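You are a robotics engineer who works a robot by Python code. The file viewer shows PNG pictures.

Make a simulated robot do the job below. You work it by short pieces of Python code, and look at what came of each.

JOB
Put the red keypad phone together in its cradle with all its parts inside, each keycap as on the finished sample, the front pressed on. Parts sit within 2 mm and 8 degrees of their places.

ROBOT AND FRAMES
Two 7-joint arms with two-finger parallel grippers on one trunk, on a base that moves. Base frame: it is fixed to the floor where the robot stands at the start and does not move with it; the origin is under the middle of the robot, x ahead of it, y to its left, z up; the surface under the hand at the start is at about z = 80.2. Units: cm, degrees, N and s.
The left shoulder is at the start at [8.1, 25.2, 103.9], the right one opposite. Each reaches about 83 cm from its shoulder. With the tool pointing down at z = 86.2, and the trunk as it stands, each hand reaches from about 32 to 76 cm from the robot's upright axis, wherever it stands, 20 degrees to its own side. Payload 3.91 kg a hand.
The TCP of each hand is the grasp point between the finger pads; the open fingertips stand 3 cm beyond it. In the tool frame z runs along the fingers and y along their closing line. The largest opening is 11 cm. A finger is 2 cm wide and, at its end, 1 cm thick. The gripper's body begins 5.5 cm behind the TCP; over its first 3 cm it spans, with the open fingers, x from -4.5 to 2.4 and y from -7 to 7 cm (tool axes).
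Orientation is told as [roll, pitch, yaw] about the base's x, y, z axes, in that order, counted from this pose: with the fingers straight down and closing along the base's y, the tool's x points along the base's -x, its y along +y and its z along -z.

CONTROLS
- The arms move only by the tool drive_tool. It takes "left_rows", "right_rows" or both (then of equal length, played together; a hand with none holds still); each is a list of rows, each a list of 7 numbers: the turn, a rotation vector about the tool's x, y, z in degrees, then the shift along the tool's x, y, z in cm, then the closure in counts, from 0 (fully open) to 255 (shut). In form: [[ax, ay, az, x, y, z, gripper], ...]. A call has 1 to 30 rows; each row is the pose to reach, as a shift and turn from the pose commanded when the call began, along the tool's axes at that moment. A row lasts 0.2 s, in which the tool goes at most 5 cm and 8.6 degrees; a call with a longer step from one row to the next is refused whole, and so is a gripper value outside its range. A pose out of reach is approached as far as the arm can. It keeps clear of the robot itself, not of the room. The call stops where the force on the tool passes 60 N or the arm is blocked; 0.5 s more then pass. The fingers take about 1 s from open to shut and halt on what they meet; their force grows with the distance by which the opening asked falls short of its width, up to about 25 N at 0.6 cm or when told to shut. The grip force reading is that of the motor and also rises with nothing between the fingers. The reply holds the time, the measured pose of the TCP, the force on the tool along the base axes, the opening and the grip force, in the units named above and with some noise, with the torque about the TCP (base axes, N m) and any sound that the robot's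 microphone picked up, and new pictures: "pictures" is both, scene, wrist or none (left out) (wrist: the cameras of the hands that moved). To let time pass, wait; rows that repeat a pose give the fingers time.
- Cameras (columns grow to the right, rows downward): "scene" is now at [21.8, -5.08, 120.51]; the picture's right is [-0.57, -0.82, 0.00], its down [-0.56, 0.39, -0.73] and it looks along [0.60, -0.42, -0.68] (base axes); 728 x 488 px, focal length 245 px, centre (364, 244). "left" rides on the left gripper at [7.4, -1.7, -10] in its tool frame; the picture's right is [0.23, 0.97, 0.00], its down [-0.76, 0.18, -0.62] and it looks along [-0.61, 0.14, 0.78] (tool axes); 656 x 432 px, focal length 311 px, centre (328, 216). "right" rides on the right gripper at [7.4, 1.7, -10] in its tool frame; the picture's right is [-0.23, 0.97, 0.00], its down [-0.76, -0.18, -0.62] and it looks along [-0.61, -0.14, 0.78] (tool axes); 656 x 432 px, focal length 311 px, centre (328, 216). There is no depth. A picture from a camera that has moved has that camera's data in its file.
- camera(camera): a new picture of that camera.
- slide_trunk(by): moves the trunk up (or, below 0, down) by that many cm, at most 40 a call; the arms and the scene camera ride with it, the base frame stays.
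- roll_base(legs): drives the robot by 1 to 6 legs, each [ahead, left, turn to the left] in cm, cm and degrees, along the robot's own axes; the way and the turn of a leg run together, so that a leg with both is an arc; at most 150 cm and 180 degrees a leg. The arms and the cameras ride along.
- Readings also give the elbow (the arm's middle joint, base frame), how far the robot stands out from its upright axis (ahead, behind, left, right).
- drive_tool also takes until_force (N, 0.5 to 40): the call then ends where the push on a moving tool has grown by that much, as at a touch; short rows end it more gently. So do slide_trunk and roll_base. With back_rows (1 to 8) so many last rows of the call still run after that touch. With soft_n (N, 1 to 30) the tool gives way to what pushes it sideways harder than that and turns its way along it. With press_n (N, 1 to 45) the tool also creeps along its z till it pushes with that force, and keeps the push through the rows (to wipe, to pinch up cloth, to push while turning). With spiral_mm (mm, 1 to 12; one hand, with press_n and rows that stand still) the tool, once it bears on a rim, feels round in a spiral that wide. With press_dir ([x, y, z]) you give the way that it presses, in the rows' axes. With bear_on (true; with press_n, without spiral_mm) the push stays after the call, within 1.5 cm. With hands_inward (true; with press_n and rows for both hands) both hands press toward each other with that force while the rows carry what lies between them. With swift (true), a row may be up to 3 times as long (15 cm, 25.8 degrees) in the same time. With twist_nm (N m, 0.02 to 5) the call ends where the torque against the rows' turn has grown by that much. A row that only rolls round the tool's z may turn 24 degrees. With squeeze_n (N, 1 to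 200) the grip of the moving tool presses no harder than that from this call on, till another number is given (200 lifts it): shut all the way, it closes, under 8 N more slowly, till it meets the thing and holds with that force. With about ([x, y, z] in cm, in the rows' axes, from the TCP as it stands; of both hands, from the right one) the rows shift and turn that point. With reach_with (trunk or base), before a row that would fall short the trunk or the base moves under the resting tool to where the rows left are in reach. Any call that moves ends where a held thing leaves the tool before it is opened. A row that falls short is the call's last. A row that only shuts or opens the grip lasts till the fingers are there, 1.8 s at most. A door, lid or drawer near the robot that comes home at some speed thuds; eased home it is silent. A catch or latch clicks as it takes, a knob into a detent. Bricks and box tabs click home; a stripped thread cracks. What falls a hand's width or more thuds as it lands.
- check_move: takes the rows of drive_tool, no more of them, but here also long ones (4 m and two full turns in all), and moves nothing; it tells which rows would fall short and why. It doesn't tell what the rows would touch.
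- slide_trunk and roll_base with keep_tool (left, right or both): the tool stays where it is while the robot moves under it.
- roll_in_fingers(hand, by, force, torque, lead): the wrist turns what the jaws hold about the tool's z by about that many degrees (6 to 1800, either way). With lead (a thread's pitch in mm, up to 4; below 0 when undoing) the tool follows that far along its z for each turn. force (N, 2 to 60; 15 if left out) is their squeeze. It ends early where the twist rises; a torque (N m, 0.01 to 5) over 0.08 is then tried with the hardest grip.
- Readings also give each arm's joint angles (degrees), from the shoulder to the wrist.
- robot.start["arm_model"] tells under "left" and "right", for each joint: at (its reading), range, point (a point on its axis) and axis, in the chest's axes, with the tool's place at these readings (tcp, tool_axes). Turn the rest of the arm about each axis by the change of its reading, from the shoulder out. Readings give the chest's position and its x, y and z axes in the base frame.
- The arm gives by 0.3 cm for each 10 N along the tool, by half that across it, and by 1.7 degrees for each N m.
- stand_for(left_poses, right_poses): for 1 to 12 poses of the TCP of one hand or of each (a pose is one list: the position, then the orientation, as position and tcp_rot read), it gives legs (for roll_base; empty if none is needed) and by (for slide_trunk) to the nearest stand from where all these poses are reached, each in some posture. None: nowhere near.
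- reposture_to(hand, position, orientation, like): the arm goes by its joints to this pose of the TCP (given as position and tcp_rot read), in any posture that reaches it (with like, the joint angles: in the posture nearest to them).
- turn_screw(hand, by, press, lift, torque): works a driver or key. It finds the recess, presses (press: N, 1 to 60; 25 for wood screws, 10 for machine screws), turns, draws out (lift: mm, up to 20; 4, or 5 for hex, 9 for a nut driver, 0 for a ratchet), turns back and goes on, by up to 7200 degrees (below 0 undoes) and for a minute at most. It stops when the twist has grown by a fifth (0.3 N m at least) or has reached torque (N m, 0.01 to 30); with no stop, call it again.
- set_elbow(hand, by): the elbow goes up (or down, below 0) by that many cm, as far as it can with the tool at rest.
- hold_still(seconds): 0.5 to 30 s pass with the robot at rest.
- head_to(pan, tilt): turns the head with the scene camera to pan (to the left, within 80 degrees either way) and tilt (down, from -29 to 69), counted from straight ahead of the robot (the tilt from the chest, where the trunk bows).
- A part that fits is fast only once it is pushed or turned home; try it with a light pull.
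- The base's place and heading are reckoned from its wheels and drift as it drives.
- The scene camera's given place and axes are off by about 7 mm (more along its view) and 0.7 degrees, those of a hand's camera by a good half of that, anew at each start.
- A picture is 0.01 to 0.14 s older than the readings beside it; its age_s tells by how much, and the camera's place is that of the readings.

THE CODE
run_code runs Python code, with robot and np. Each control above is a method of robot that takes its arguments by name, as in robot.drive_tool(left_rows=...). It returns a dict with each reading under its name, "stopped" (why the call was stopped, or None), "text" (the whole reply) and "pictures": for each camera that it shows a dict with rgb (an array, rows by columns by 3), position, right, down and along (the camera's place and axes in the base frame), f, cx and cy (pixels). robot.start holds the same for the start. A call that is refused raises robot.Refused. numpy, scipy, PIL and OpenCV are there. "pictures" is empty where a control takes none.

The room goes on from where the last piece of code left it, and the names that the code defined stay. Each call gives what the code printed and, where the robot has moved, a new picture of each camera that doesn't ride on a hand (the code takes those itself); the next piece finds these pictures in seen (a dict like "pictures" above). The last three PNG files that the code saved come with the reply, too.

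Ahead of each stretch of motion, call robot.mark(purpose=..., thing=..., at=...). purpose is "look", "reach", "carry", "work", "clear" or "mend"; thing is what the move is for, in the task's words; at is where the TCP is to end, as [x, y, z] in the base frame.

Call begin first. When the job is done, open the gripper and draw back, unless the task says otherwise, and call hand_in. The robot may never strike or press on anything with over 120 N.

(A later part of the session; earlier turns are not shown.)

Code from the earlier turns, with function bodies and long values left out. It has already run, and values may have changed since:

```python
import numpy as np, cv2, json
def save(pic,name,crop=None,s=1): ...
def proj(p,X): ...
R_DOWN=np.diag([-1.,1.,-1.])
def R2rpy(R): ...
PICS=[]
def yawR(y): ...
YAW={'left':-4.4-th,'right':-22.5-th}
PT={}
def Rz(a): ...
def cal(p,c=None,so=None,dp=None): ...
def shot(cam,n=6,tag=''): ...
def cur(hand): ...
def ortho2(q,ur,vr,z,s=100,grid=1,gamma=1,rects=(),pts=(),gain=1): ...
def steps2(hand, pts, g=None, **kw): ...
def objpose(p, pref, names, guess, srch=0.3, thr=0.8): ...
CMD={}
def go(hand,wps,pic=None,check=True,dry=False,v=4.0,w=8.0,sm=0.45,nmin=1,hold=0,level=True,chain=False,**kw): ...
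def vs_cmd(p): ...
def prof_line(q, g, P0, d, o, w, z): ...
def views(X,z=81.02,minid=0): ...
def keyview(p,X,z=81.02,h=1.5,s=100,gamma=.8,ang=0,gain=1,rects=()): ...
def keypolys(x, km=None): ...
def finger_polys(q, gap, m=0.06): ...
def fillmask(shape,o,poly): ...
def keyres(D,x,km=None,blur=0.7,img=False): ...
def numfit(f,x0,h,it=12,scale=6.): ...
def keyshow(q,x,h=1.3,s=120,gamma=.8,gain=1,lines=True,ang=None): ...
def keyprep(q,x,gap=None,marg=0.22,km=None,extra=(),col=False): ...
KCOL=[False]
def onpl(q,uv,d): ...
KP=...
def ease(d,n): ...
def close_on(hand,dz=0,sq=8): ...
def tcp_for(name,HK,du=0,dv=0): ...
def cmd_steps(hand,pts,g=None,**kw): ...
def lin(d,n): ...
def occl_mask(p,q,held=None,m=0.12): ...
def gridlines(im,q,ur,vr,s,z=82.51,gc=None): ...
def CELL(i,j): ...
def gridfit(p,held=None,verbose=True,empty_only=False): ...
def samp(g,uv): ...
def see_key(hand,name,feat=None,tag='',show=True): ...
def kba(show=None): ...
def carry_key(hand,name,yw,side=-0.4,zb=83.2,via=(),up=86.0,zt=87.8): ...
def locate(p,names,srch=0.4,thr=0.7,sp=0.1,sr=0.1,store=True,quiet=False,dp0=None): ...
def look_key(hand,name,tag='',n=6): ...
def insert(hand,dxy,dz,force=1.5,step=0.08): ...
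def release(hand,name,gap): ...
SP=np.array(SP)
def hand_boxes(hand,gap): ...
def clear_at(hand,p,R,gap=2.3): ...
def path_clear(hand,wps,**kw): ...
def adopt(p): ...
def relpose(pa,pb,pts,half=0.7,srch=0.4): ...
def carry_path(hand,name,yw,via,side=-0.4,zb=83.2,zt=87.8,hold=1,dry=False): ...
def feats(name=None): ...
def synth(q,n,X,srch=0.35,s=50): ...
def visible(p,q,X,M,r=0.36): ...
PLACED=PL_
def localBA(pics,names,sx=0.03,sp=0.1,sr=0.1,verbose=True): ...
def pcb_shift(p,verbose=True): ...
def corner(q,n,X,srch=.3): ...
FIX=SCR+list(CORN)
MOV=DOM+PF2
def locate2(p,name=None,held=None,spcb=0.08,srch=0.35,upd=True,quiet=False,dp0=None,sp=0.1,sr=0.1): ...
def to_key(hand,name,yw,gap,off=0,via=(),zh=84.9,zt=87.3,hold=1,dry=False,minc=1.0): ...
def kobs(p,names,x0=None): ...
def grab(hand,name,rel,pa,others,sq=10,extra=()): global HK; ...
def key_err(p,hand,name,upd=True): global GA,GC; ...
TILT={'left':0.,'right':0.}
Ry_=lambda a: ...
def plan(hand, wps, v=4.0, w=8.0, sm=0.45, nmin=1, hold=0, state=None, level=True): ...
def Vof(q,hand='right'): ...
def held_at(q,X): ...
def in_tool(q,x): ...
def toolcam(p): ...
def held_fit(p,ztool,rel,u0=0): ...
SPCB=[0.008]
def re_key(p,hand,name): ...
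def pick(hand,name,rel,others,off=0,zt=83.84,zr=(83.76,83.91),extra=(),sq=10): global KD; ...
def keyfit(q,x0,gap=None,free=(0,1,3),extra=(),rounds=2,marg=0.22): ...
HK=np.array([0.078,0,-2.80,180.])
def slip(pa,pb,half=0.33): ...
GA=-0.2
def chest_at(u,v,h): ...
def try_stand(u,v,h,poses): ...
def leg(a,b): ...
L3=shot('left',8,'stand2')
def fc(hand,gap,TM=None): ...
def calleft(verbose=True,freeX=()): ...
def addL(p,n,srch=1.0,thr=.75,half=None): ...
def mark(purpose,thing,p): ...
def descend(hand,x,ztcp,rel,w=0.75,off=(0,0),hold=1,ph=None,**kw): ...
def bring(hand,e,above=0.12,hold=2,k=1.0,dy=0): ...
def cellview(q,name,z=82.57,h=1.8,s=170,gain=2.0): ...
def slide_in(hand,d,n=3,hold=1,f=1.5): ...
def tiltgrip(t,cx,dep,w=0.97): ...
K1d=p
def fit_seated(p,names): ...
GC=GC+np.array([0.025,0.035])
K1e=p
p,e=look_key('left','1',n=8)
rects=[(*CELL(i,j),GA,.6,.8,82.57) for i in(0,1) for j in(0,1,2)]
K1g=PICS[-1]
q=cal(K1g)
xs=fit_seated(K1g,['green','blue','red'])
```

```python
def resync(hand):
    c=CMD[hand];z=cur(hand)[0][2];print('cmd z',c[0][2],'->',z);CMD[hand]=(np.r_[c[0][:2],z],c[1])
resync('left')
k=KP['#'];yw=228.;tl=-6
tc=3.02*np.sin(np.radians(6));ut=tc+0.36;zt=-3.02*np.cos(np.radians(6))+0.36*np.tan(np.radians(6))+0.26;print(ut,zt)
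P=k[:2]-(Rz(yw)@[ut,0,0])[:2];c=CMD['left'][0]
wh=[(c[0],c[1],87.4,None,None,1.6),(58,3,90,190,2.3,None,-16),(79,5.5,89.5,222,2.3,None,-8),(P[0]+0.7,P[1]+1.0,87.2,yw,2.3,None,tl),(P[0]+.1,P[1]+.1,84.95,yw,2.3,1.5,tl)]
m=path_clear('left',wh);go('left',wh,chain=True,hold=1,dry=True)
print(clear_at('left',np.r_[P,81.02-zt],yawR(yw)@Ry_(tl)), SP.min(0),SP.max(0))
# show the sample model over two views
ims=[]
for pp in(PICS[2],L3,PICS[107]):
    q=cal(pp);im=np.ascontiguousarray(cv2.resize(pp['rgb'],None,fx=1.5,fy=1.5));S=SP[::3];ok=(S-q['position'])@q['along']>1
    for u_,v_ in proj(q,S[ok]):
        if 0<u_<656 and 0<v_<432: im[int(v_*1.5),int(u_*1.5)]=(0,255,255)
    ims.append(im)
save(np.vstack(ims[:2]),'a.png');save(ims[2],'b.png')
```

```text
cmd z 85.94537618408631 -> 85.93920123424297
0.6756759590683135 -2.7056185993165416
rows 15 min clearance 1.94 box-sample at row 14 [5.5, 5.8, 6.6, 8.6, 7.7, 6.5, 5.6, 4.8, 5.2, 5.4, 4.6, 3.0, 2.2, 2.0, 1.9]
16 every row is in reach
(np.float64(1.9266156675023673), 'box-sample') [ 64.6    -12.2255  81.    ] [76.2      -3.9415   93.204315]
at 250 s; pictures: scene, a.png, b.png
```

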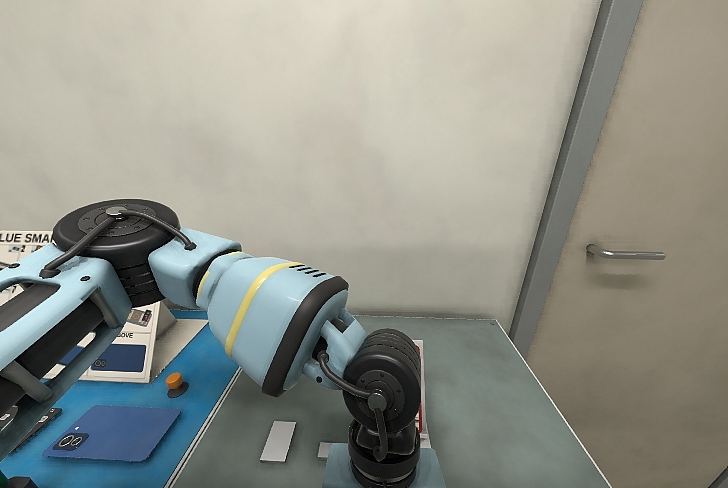

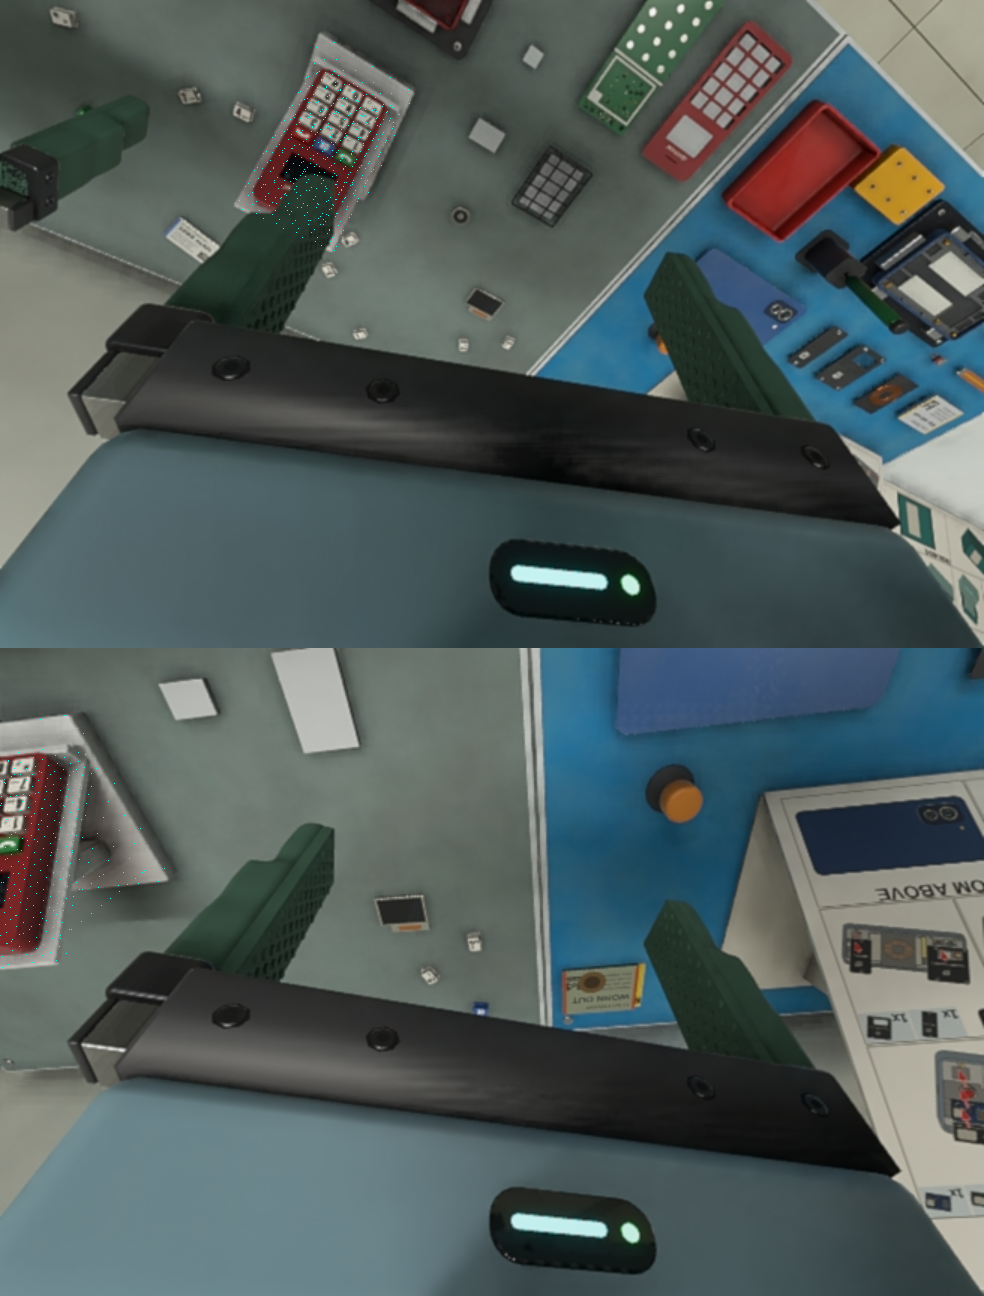

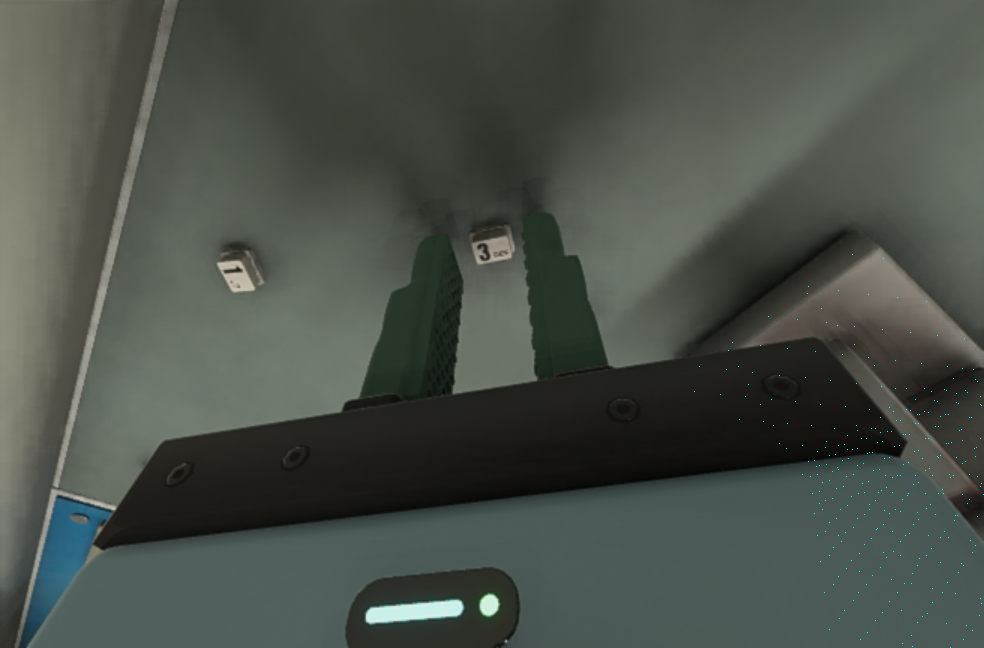

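```python
mark('reach','keycap #',(P[0],P[1],83.75));r=go('left',wh,chain=True,hold=1)
p=shot('left',2,'x');p,x=see_key('left','#');Ha=p
```

```text
left t=253.3 p=[82.07 -4.21 84.89] rpy=[-0.2  -5.91] yaw=226.73 gap=2.24 gf=0.0 F=[-0.6 -0.1 -0.9] el=[ 67.  22. 111.] q=[139, 24, -118, 73, -64, 73, 107] 
  key [ 81.524  -3.559  81.02  235.263] rms 7.5 tcp [82.018 -2.862 84.89 ] [  -0.2    -5.91 -132.15] fk z 84.89 raw z 84.92 in tool [ 0.855  0.114 -3.868  7.431] tcp-cmd [-0.084  0.236 -0.06 ]
at 253 s; pictures: scene, a.png, b.png
```

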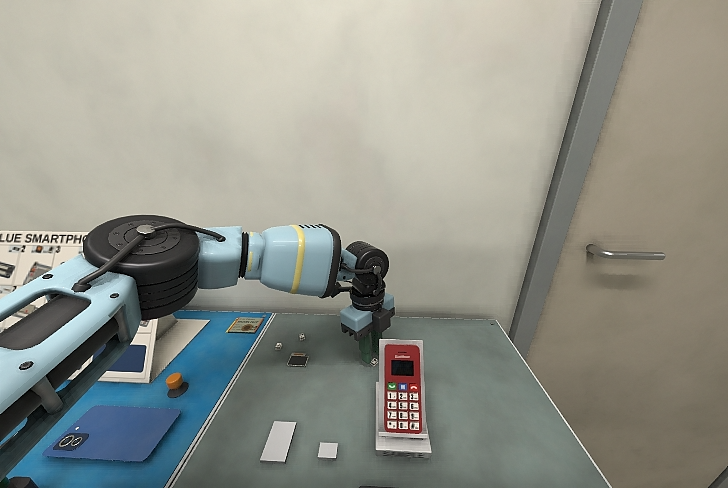

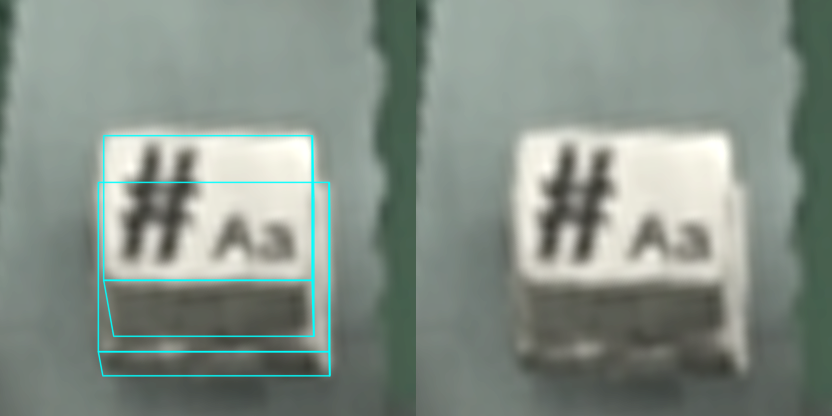

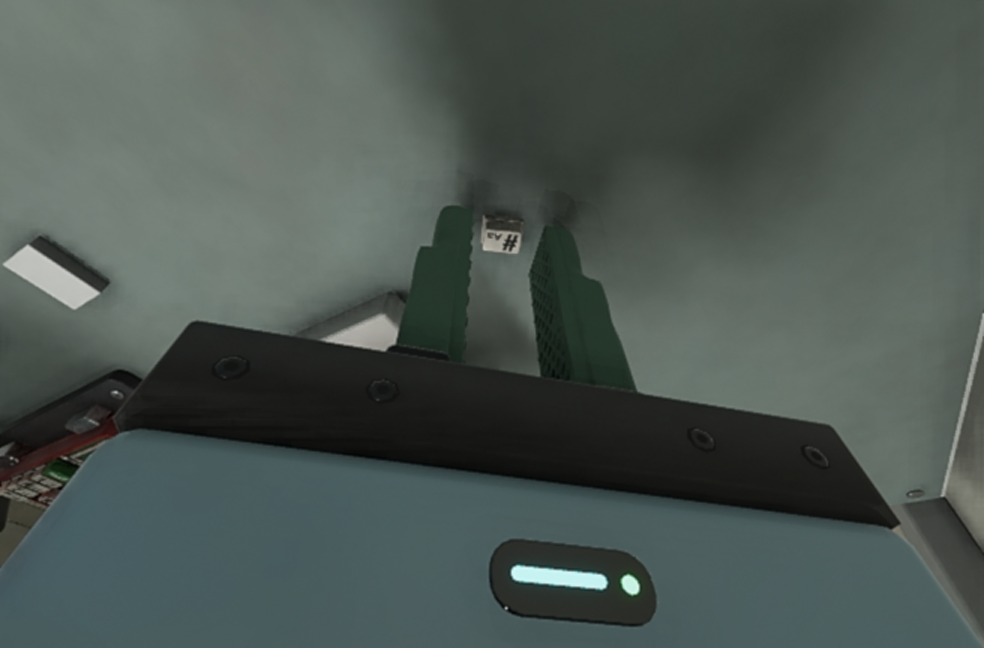

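```python
KP['#']=x.copy();k=KP['#']
print(clear_at('left',np.r_[k[:2]-(Rz(k[3])@[ut,0,0])[:2],81.02-zt],yawR(k[3])@Ry_(tl)))
r=descend('left',k,81.02-zt+0.02,0,w=0.9,off=(ut,0),until_force=3)
p=shot('left',2,'x');p,x=see_key('left','#','low');Hb=p;print('want',ut,zt,p['raw'][0][2])
```

```text
(np.float64(2.005742177470119), 'box-sample')
left t=254.5 p=[81.88 -4.41 83.83] rpy=[-0.07 -5.82] yaw=234.26 gap=2.24 gf=0.0 F=[0.  0.7 0. ] el=[ 67.  22. 111.] q=[139, 24, -119, 74, -64, 70, 116] 
   fk moved [-0.187 -0.198 -1.064] [-0.01 -0.15  7.54] asked [-0.118 -0.118 -1.15   7.263]
Traceback (most recent call last):
  File "code241", line 4, in <module>
    p=shot('left',2,'x');p,x=see_key('left','#','low');Hb=p;print('want',ut,zt,p['raw'][0][2])
                             ~~~~~~~^^^^^^^^^^^^^^^^^^
  File "code126", line 14, in see_key
    if feat: locate(p,feat,thr=.6)
             ~~~~~~^^^^^^^^^^^^^^^
KeyError: 'l'
at 255 s; pictures: scene
```

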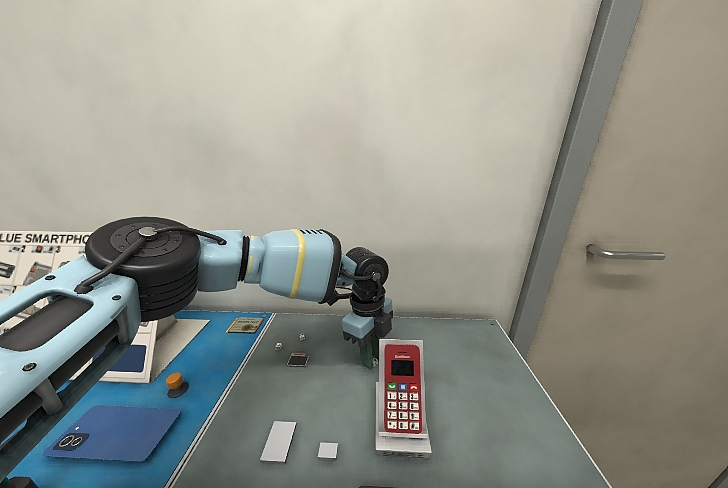

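```python
p,x=see_key('left','#',tag='low');Hb=p;print('want',ut,zt,p['raw'][0][2])
```

```text
key [ 81.483  -3.64   81.02  234.612] rms 7.3 tcp [81.835 -3.064 83.826] [  -0.07   -5.82 -124.62] fk z 83.83 raw z 83.81 in tool [ 0.683  0.042 -2.804 -0.762] tcp-cmd [-0.149  0.152  0.026]
want 0.6756759590683135 -2.7056185993165416 83.88912710785841
at 255 s; pictures: a.png, b.png
```

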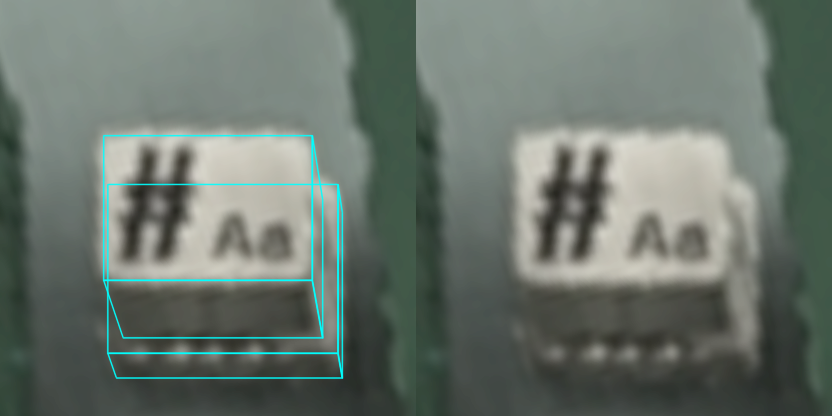

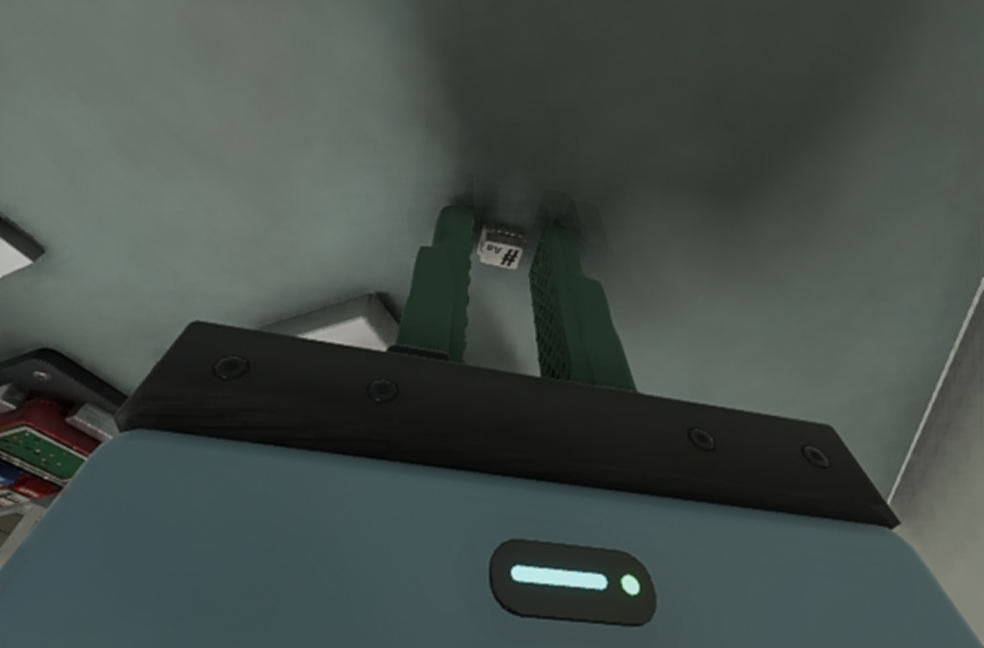

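```python
def grab2(hand,name,rel,pa,dz=0,sq=10,rise=0.03):
    global HK
    qa=cal(pa);pre=in_tool(qa,KP[name]);z0=cur(hand)[0].copy()
    r=close_on(hand,dz,sq)
    if dz: CMD[hand]=(CMD[hand][0]+[0,0,dz],CMD[hand][1])
    shot(hand,1,'x');p=shot(hand,8,name+' held');mv=cur(hand)[0]-z0;V=Vof(qa);m=R_DOWN@V.T@mv;exp=pre[:3]-m;print('  expected',exp.round(3))
    KCOL[0]=name in('green','red','blue');t,hk=held_fit(p,exp[2]+rise,rel,exp[0]);HK=hk.copy()
    save(np.hstack([keyshow(t,hk,s=160,gain=1.6),keyshow(t,hk,s=160,lines=False,gain=1.6)]),'a.png');save(p,'b.png',s=1.5);print('  HK',HK.round(3),'gap',p['gap'])
    return p
KP['#']=x.copy()
Hc=grab2('left','#',0,Hb,dz=-0.1)
```

```text
left t=256.0 p=[81.87 -4.25 83.68] rpy=[ 0.01 -5.87] yaw=234.03 gap=1.26 gf=9.0 F=[ 0.6 -0.4  0.2] el=[ 67.  22. 111.] q=[139, 25, -119, 74, -64, 70, 115] 
   fk moved [-0.005  0.151 -0.145]
  expected [ 0.804  0.131 -2.659]
  held [ 0.771  0.    -2.629  0.   ] 4.6
  HK [ 0.771  0.    -2.629  0.   ] gap 1.26
at 256 s; pictures: scene, a.png, b.png
```

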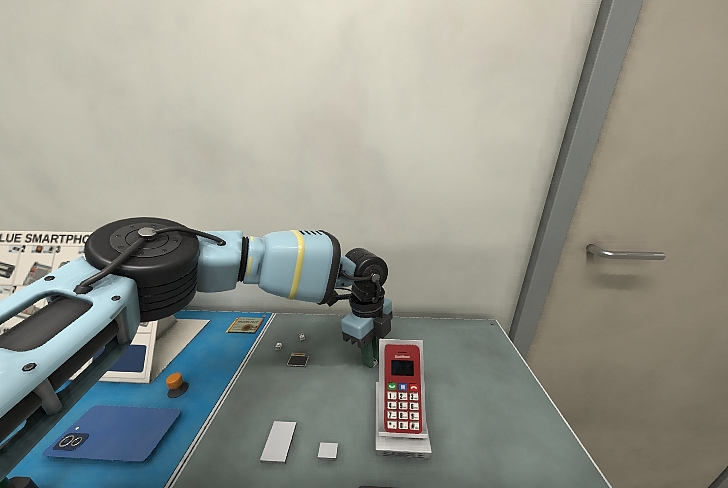

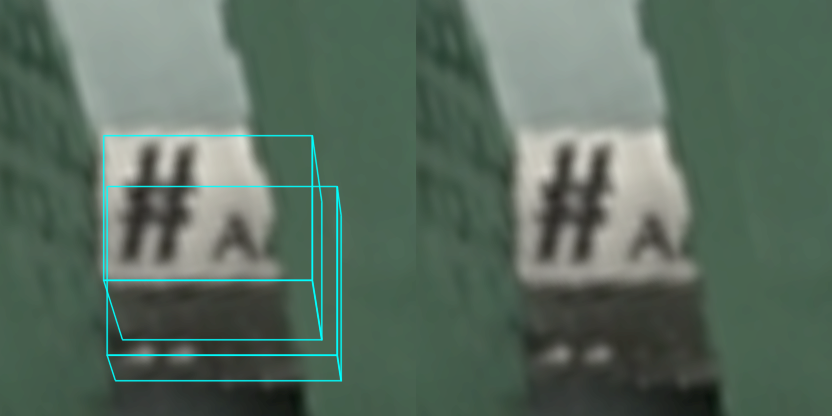

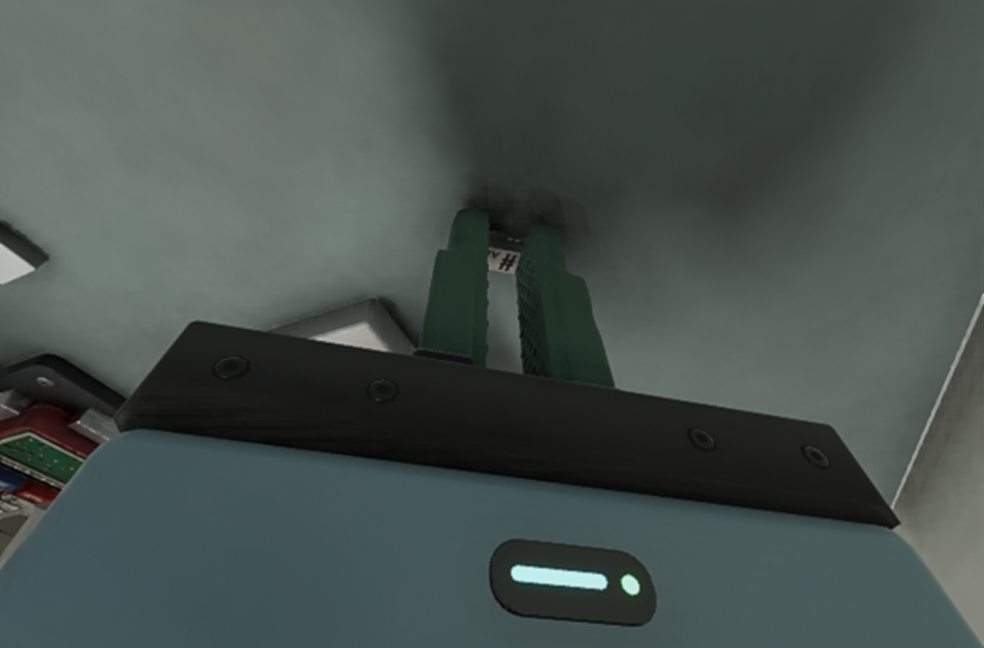

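```python
HK[:3]=(0.795,0,-2.66);c=CMD['left'][0];print(c,R2rpy(CMD['left'][1]),YAW)
P,y0=tcp_for('#',HK);z=83.35+0.8-HK[2];print(P,y0)
wa=[(c[0],c[1],c[2]+1.2,None,None,1.6),(83,0.5,88.5,222,None),(76,7,90.5,160,None),(64,6,91,100,None)]
wb2=[(52,-3,89.5,20,None),(P[0]+0.6,P[1]+0.9,87.9,y0+2,None),(P[0],P[1]+0.35,z,y0,None,1.2)]
path_clear('left',wa+wb2);rows,_=plan('left',wa,state=CMD['left']);print(len(rows))
rows,_=plan('left',wa+wb2,state=CMD['left']);print(len(rows))
sel=rows[1::2];print(robot.check_move(left_rows=sel)['text'])
```

```text
[81.98428666 -3.2156829  83.69966765] [   0.00046605   -5.9998992  -124.73703851] {'left': np.float64(234.0317253398958), 'right': np.float64(-0.6881310236034599)}
[46.66451701 -7.82699913] -0.20000000000000212
rows 34 min clearance 2.06 box-sample at row 0 [2.1, 2.1, 3.3, 4.9, 5.0, 4.8, 5.1, 4.6, 4.8, 5.5, 5.9, 5.7, 6.1, 6.8, 6.3, 5.6, 5.5, 5.7, 6.1, 7.6, 9.0, 8.6, 8.1, 8.0, 8.3, 8.5, 9.0, 9.9, 11.1, 12.7, 14.6, 16.0, 16.6, 16.7]
20
34
every row is in reach
at 256 s; pictures: scene
```

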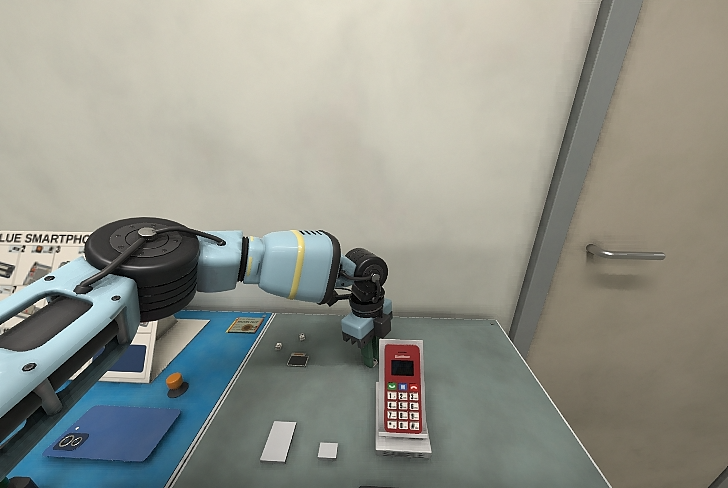

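```python
mark('carry','keycap #',(P[0],P[1],z-0.8))
r=go('left',wa,chain=True);assert not r['stopped']
r=go('left',wb2,chain=True,hold=1)
SPCB[0]=0.03
shot('left',1,'x');p,e=look_key('left','#',n=8);Hd=p;q=cal(p);slip(Hc,p);t,hk=held_fit(p,HK[2],HK[3],HK[0])
save(p,'b.png',s=1.5);save(ortho2(q,(44,59),(-11,-1.5),82.57,s=60,gain=1.4,gamma=.8,pts=[PT[n] for n in FIX+MOV]),'a.png')
```

```text
left t=260.5 p=[64.22  5.24 90.89] rpy=[ 0.07 -6.08] yaw=98.88 gap=1.25 gf=8.7 F=[0.7 0.4 0. ] el=[ 64.  34. 114.] q=[149, 44, -108, 122, -73, 86, 13] 
left t=264.1 p=[46.5  -8.03 86.81] rpy=[-0.02 -5.91] yaw=-1.59 gap=1.25 gf=8.2 F=[ 1.  -0.7 -0.4] el=[ 66.  14. 113.] q=[141, 10, -98, 131, -84, 80, -41] 
located 167 dp [ 0.073  0.104 -0.014  0.04  -0.031 -0.252] fix 6 pcb 1 rms 0.09 pcb shift [-0.02  -0.031  0.018]  dropped []
  grid shift [ 0.    -0.025] turn -0.0 U [] V [-0.02]
  tcp [46.601 -7.272 86.801] [ 0.03  0.05 -0.72] | to cell [ 0.067 -0.564 -0.77 ] dyaw 0.52 | tcp-cmd [-0.064  0.205 -0.009] GC [50.106 -6.134] -0.2
  slip in fingers [ 0.004 -0.001  0.   ] 0.95
  held [ 0.775  0.    -2.66   0.   ] 6.1
at 264 s; pictures: scene, b.png, a.png
```

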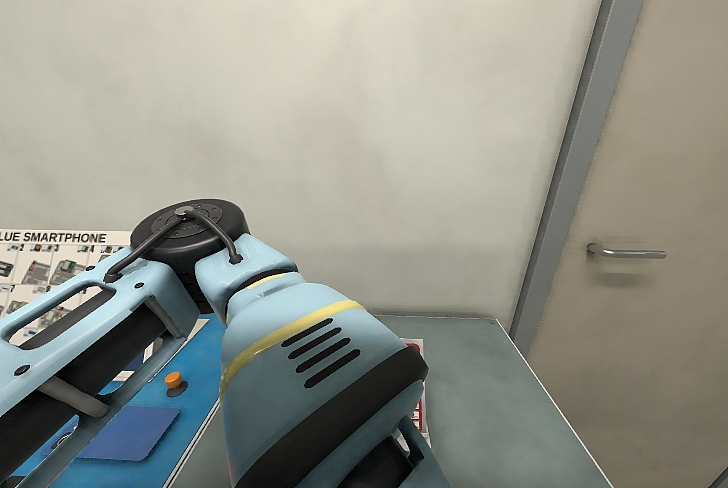

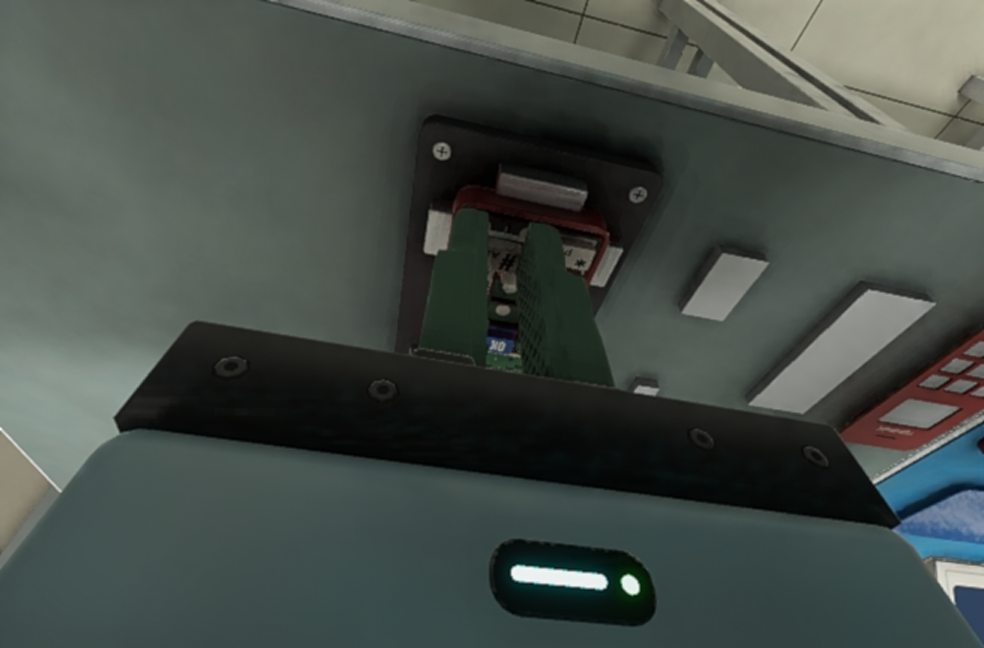

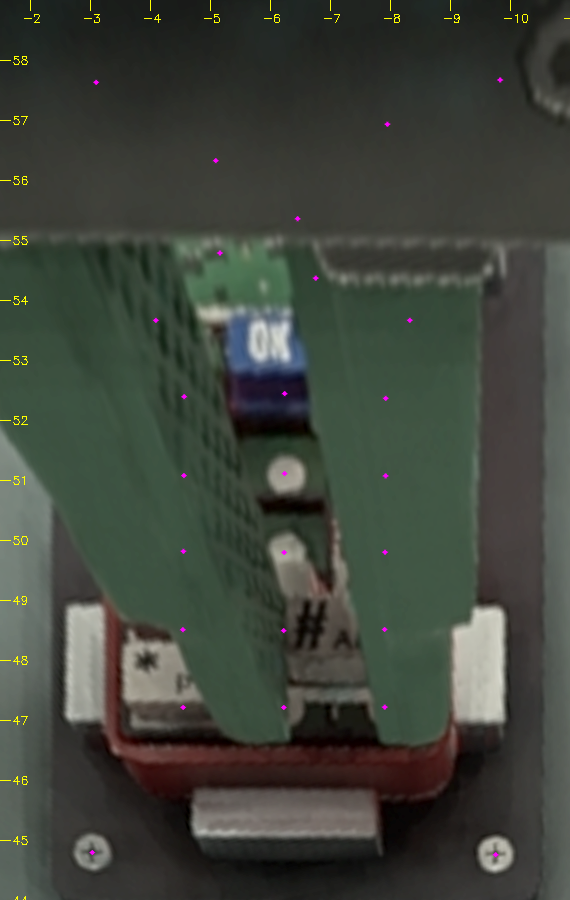

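```python
GC=np.array([50.088,-6.15]);HK[0]=0.785
e=key_err(Hd,'left','#',upd=False)
r=bring('left',e,above=0.16,dy=0.4)
p,e=look_key('left','#',n=8);He=p;q=cal(p);xs=fit_seated(p,['*'])
rects=[(*CELL(i,j),GA,.6,.8,82.57) for i in(4,) for j in(0,1,2)]
save(ortho2(q,(45.5,49.8),(-9.5,-3),82.57,s=170,gain=2.2,gamma=.6,rects=rects),'a.png')
```

```text
grid shift [0.   0.01] turn -0.0 U [] V [0.01]
  tcp [46.601 -7.272 86.801] [ 0.03  0.05 -0.72] | to cell [ 0.06 -0.58 -0.77] dyaw 0.52 | tcp-cmd [-0.064  0.205 -0.009] GC [50.088 -6.15 ] -0.2
left t=265.0 p=[46.52 -8.37 86.26] rpy=[ 0.06 -5.92] yaw=-1.02 gap=1.25 gf=8.7 F=[-0.6 -0.1 -0.4] el=[ 65.  13. 113.] q=[140, 9, -99, 131, -85, 80, -41] 
   extra: {'left_mean force': [0.35, 0.56, 0.05]}
   fk moved [ 0.02  -0.342 -0.559] [ 0.07 -0.01  0.57] asked [ 0.06 -0.58 -0.61  0.4 ]
located 168 dp [ 0.048  0.025 -0.055  0.035  0.008 -0.324] fix 6 pcb 0 rms 0.10 pcb shift [0. 0. 0.]  dropped []
  grid shift [-0.005  0.   ] turn -0.0 U [-0.0] V []
  tcp [46.604 -7.693 86.201] [ 0.09  0.09 -0.22] | to cell [ 0.056 -0.17  -0.17 ] dyaw 0.02 | tcp-cmd [-0.12   0.364  0.002] GC [50.085 -6.15 ] -0.2
   * [47.448 -4.443 83.07  -0.217] 7.7 vs placed [0.024 0.02 ] vs cell [-0.003 -0.023]
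at 265 s; pictures: scene, a.png
```

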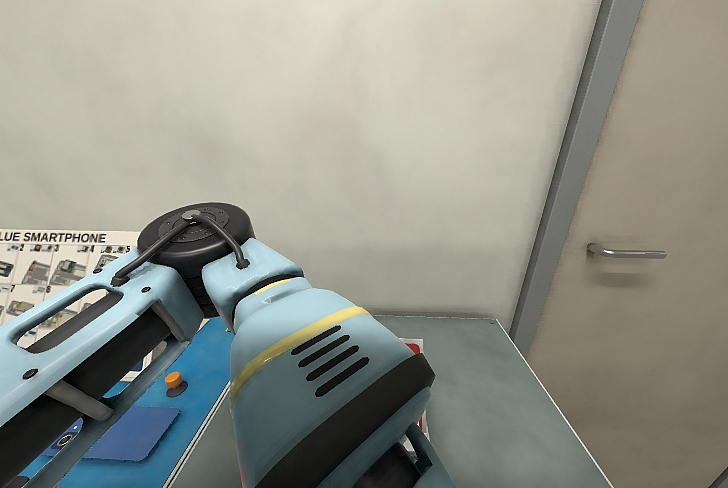

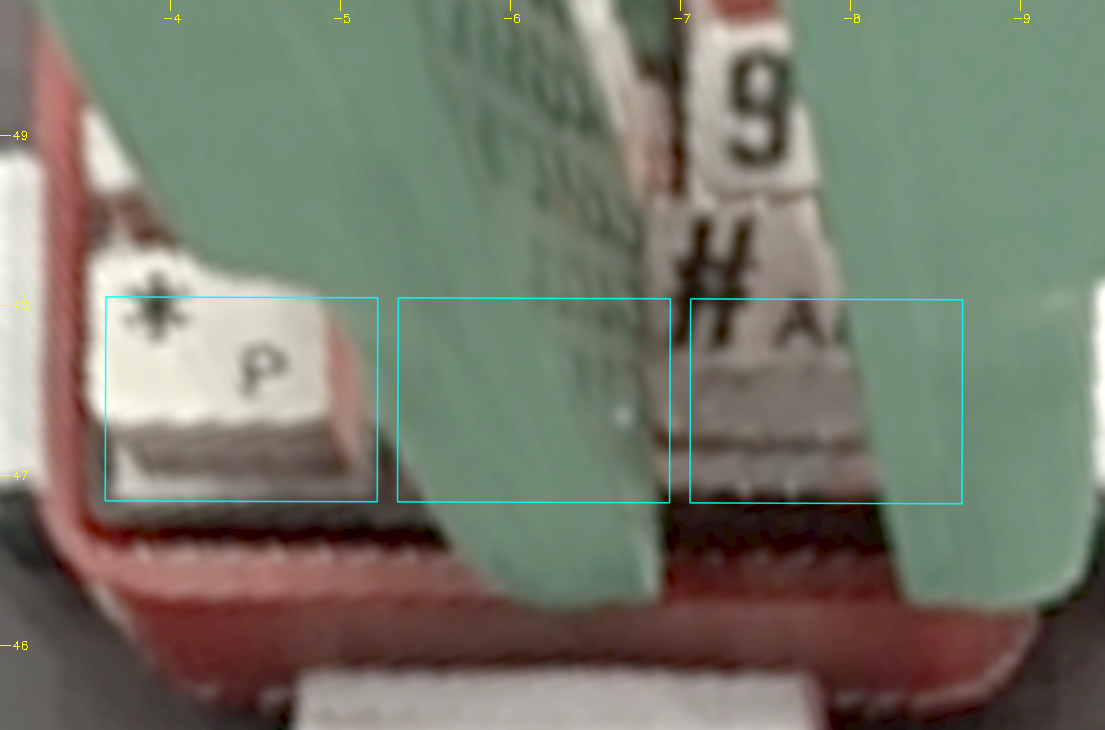

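```python
r=slide_in('left',(0.06,-0.18),3,2)
p,e=look_key('left','#',n=8);Hf=p;q=cal(p);slip(He,p);xs=fit_seated(p,['*'])
save(ortho2(q,(45.5,49.8),(-9.5,-3),82.57,s=170,gain=2.2,gamma=.6,rects=rects),'a.png')
```

```text
left t=266.5 p=[46.61 -8.66 85.98] rpy=[-0.07 -5.96] yaw=-1.10 gap=1.25 gf=8.3 F=[0.6 0.4 1.1] el=[ 65.  13. 112.] q=[140, 9, -99, 130, -86, 79, -41] 
   extra: {'left_mean force': [0.0, -0.15, 0.24]}
   fk moved [ 0.093 -0.286 -0.274] [-0.13 -0.03 -0.09] asked [ 0.06 -0.18  0.    0.  ]
located 169 dp [ 0.066  0.071 -0.047  0.049 -0.01  -0.279] fix 6 pcb 0 rms 0.12 pcb shift [0. 0. 0.]  dropped []
  grid shift [0 0] turn -0.0 U [] V []
  tcp [46.72  -7.931 85.935] [-0.02  0.04 -0.26] | to cell [-0.063  0.075  0.095] dyaw 0.06 | tcp-cmd [-0.065  0.307 -0.264] GC [50.085 -6.15 ] -0.2
  slip in fingers [ 0.001 -0.     0.   ] 1.0
   * [47.446 -4.442 83.07  -0.711] 8.7 vs placed [0.023 0.021] vs cell [-0.005 -0.021]
at 267 s; pictures: scene, a.png
```

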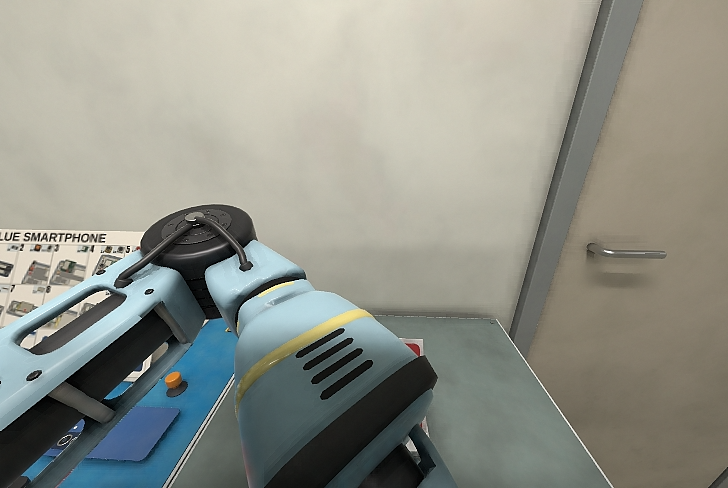

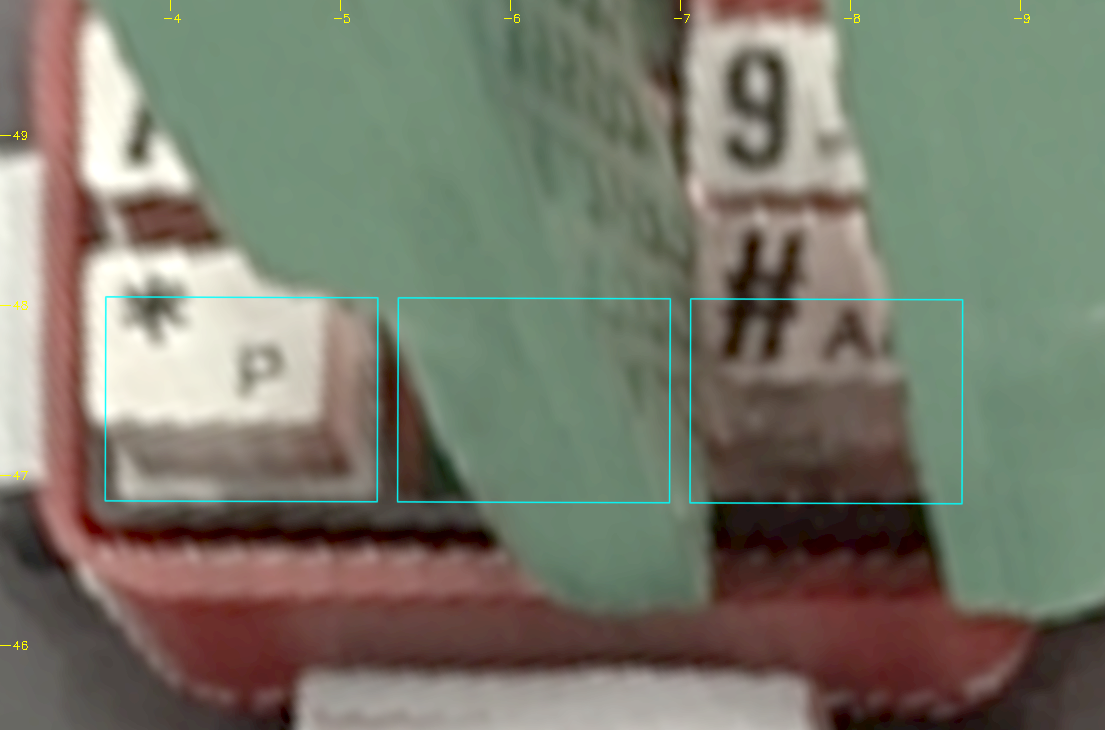

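```python
r=slide_in('left',(-0.04,0.05),1,2,f=1.2)
p,e=look_key('left','#',n=8);Hg=p;q=cal(p);slip(He,p);xs=fit_seated(p,['*'])
save(ortho2(q,(45.5,49.8),(-9.5,-3),82.57,s=170,gain=2.2,gamma=.6,rects=rects),'a.png')
```

```text
left t=267.5 p=[46.48 -8.58 85.87] rpy=[-0.03 -5.86] yaw=-1.10 gap=1.25 gf=8.0 F=[-0.7 -0.4  0. ] el=[ 65.  13. 112.] q=[140, 8, -99, 130, -86, 79, -41] 
   extra: {'left_mean force': [-0.19, 0.1, 0.01]}
   fk moved [-0.13   0.08  -0.116] [0.04 0.09 0.01] asked [-0.04  0.05  0.    0.  ]
located 170 dp [ 0.12   0.064 -0.046  0.074 -0.02  -0.289] fix 6 pcb 0 rms 0.10 pcb shift [0. 0. 0.]  dropped []
  grid shift [0 0] turn -0.0 U [] V []
  tcp [46.641 -7.86  85.82 ] [ 0.05  0.12 -0.27] | to cell [ 0.02  -0.001  0.212] dyaw 0.07 | tcp-cmd [-0.103  0.328 -0.38 ] GC [50.085 -6.15 ] -0.2
  slip in fingers [0. 0. 0.] 1.0
   * [47.428 -4.446 83.07  -0.909] 9.8 vs placed [0.005 0.017] vs cell [-0.023 -0.025]
at 268 s; pictures: scene, a.png
```

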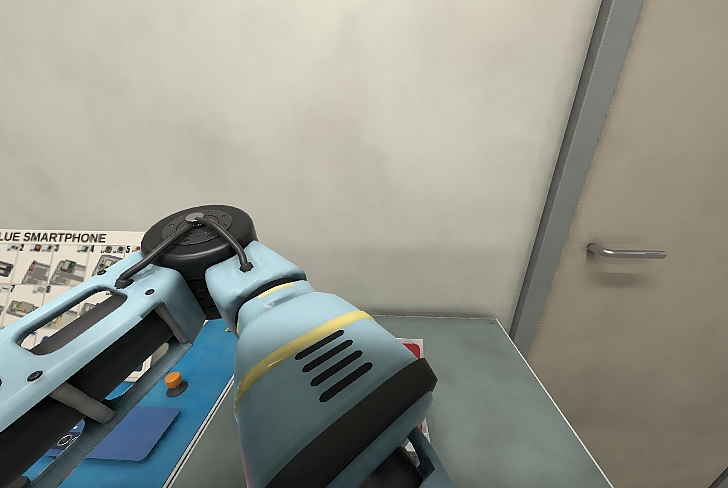

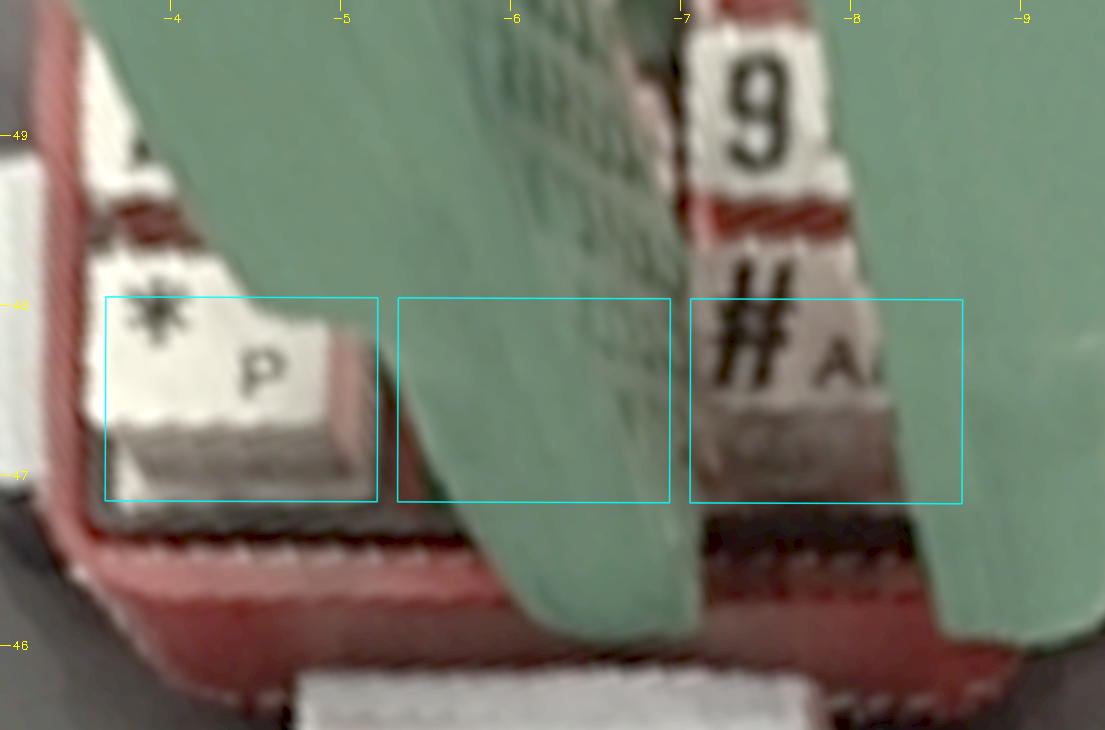

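```python
out=release('left','#',1.8);Hh=PICS[-1];q=cal(Hh);resync('left')
save(ortho2(q,(45.8,50.8),(-9.5,-3),83.07,s=150,gain=1.8,gamma=.7,rects=[(*CELL(i,j),GA,.45,.65,83.07) for i in(3,4) for j in(0,1,2)]),'b.png')
k=KP['5'];yw=k[3]-90;c=CMD['left'][0]
w5=[(c[0],c[1],87.4,None,None,1.6),(58,2,89,0,2.0,None,-3),(k[0]-1.0,k[1]-0.6,87.2,yw,2.0,None,0),(k[0],k[1]-0.15,84.95,yw,2.0,1.5,0)]
m=path_clear('left',w5);go('left',w5,chain=True,hold=1,dry=True)
```

```text
left t=268.3 p=[46.47 -8.58 85.87] rpy=[-0.03 -5.86] yaw=-1.10 gap=1.87 gf=0.0 F=[ 0.2 -0.6 -0.3] el=[ 65.  13. 112.] q=[140, 8, -99, 130, -86, 79, -41] 
   extra: {'left_mean force': [-0.34, -0.12, 0.17]}
located 171 dp [ 0.117  0.074 -0.04   0.027 -0.039 -0.288] fix 6 pcb 1 rms 0.12 pcb shift [-0.04  -0.032  0.018] (taken) dropped []
  grid shift [-0.045  0.   ] turn -0.0 U [-0.05] V []
  placed [47.379 -7.863 83.07  -1.638] 4.5 off cell [-0.016 -0.002] tcp [46.629 -7.854 85.827] tcp-cmd [-0.115  0.333 -0.373]
cmd z 85.80660847690616 -> 85.86649599162108
rows 17 min clearance 7.05 fing-sample at row 6 [16.5, 16.0, 14.3, 11.8, 9.4, 7.6, 7.1, 8.1, 8.1, 8.9, 10.6, 12.5, 12.8, 10.1, 8.6, 8.2, 8.1]
18 every row is in reach
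at 268 s; pictures: scene, a.png, b.png
```

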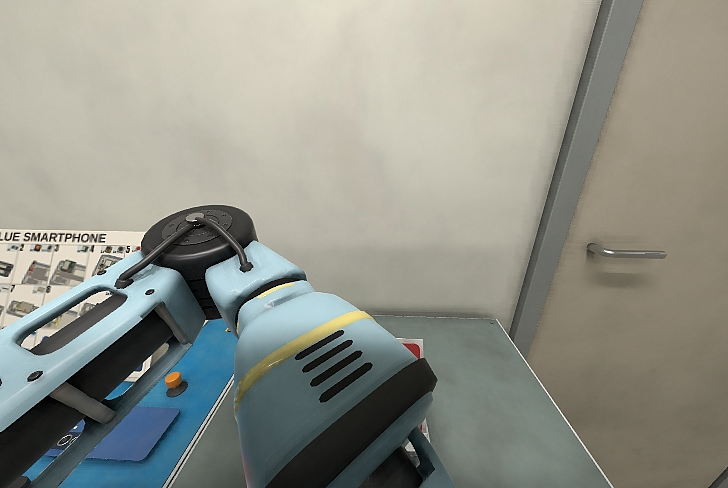

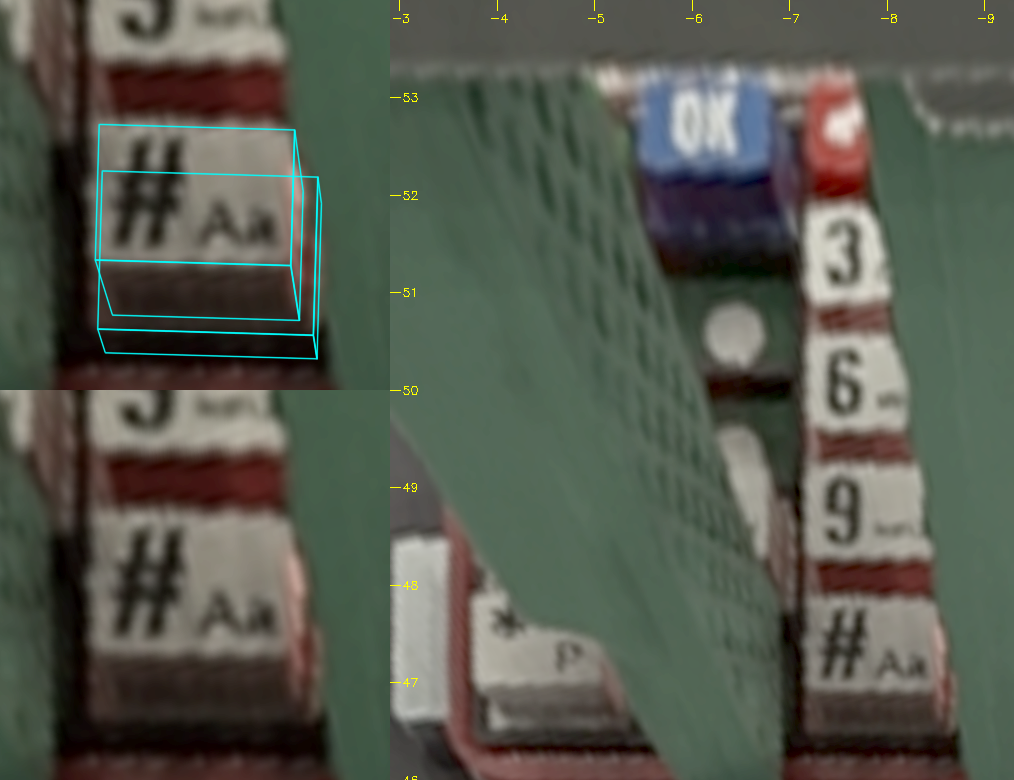

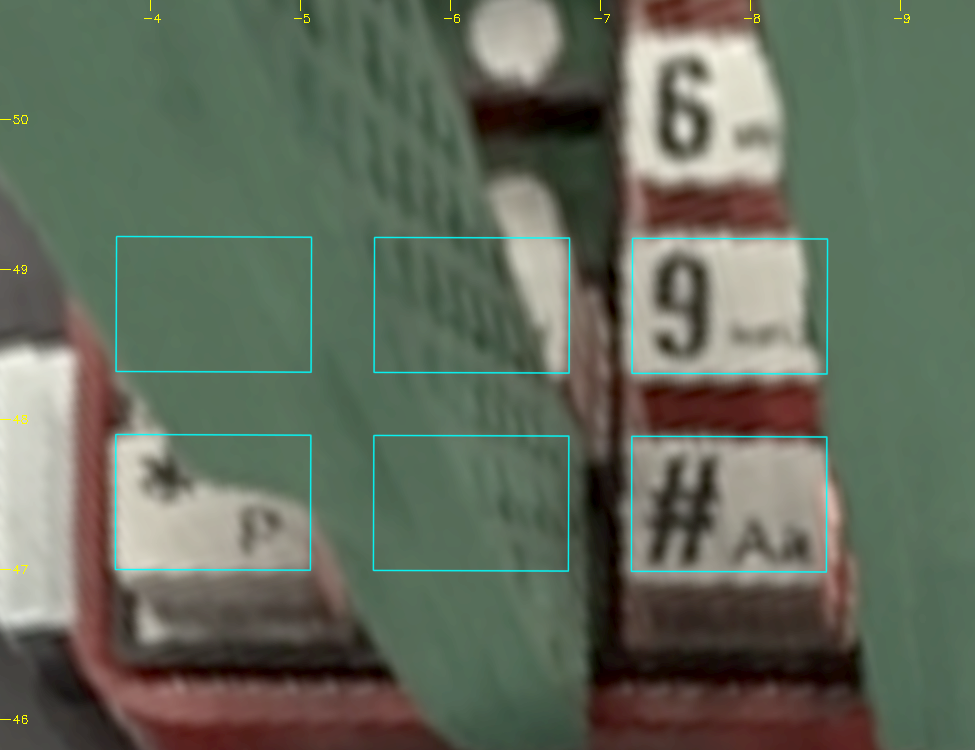

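```python
mark('reach','keycap 5',(k[0],k[1],83.9));r=go('left',w5,chain=True,hold=1)
shot('left',1,'x');p,x=see_key('left','5');F1=p;print(TILT)
```

```text
left t=272.2 p=[85.42 17.33 85.12] rpy=[-0.14  0.17] yaw=-0.02 gap=1.96 gf=0.1 F=[0.3 0.  0.3] el=[ 63.  39. 107.] q=[134, 55, -105, 85, -83, 84, -131] 
  key [85.037 18.696 81.02  92.353] rms 7.1 tcp [84.954 18.737 85.117] [-0.14  0.17  1.1 ] fk z 85.12 raw z 85.13 in tool [ 0.095 -0.032 -4.097 91.252] tcp-cmd [-0.119  0.069  0.167]
{'left': 0.0, 'right': 0.0}
at 272 s; pictures: scene, a.png, b.png
```

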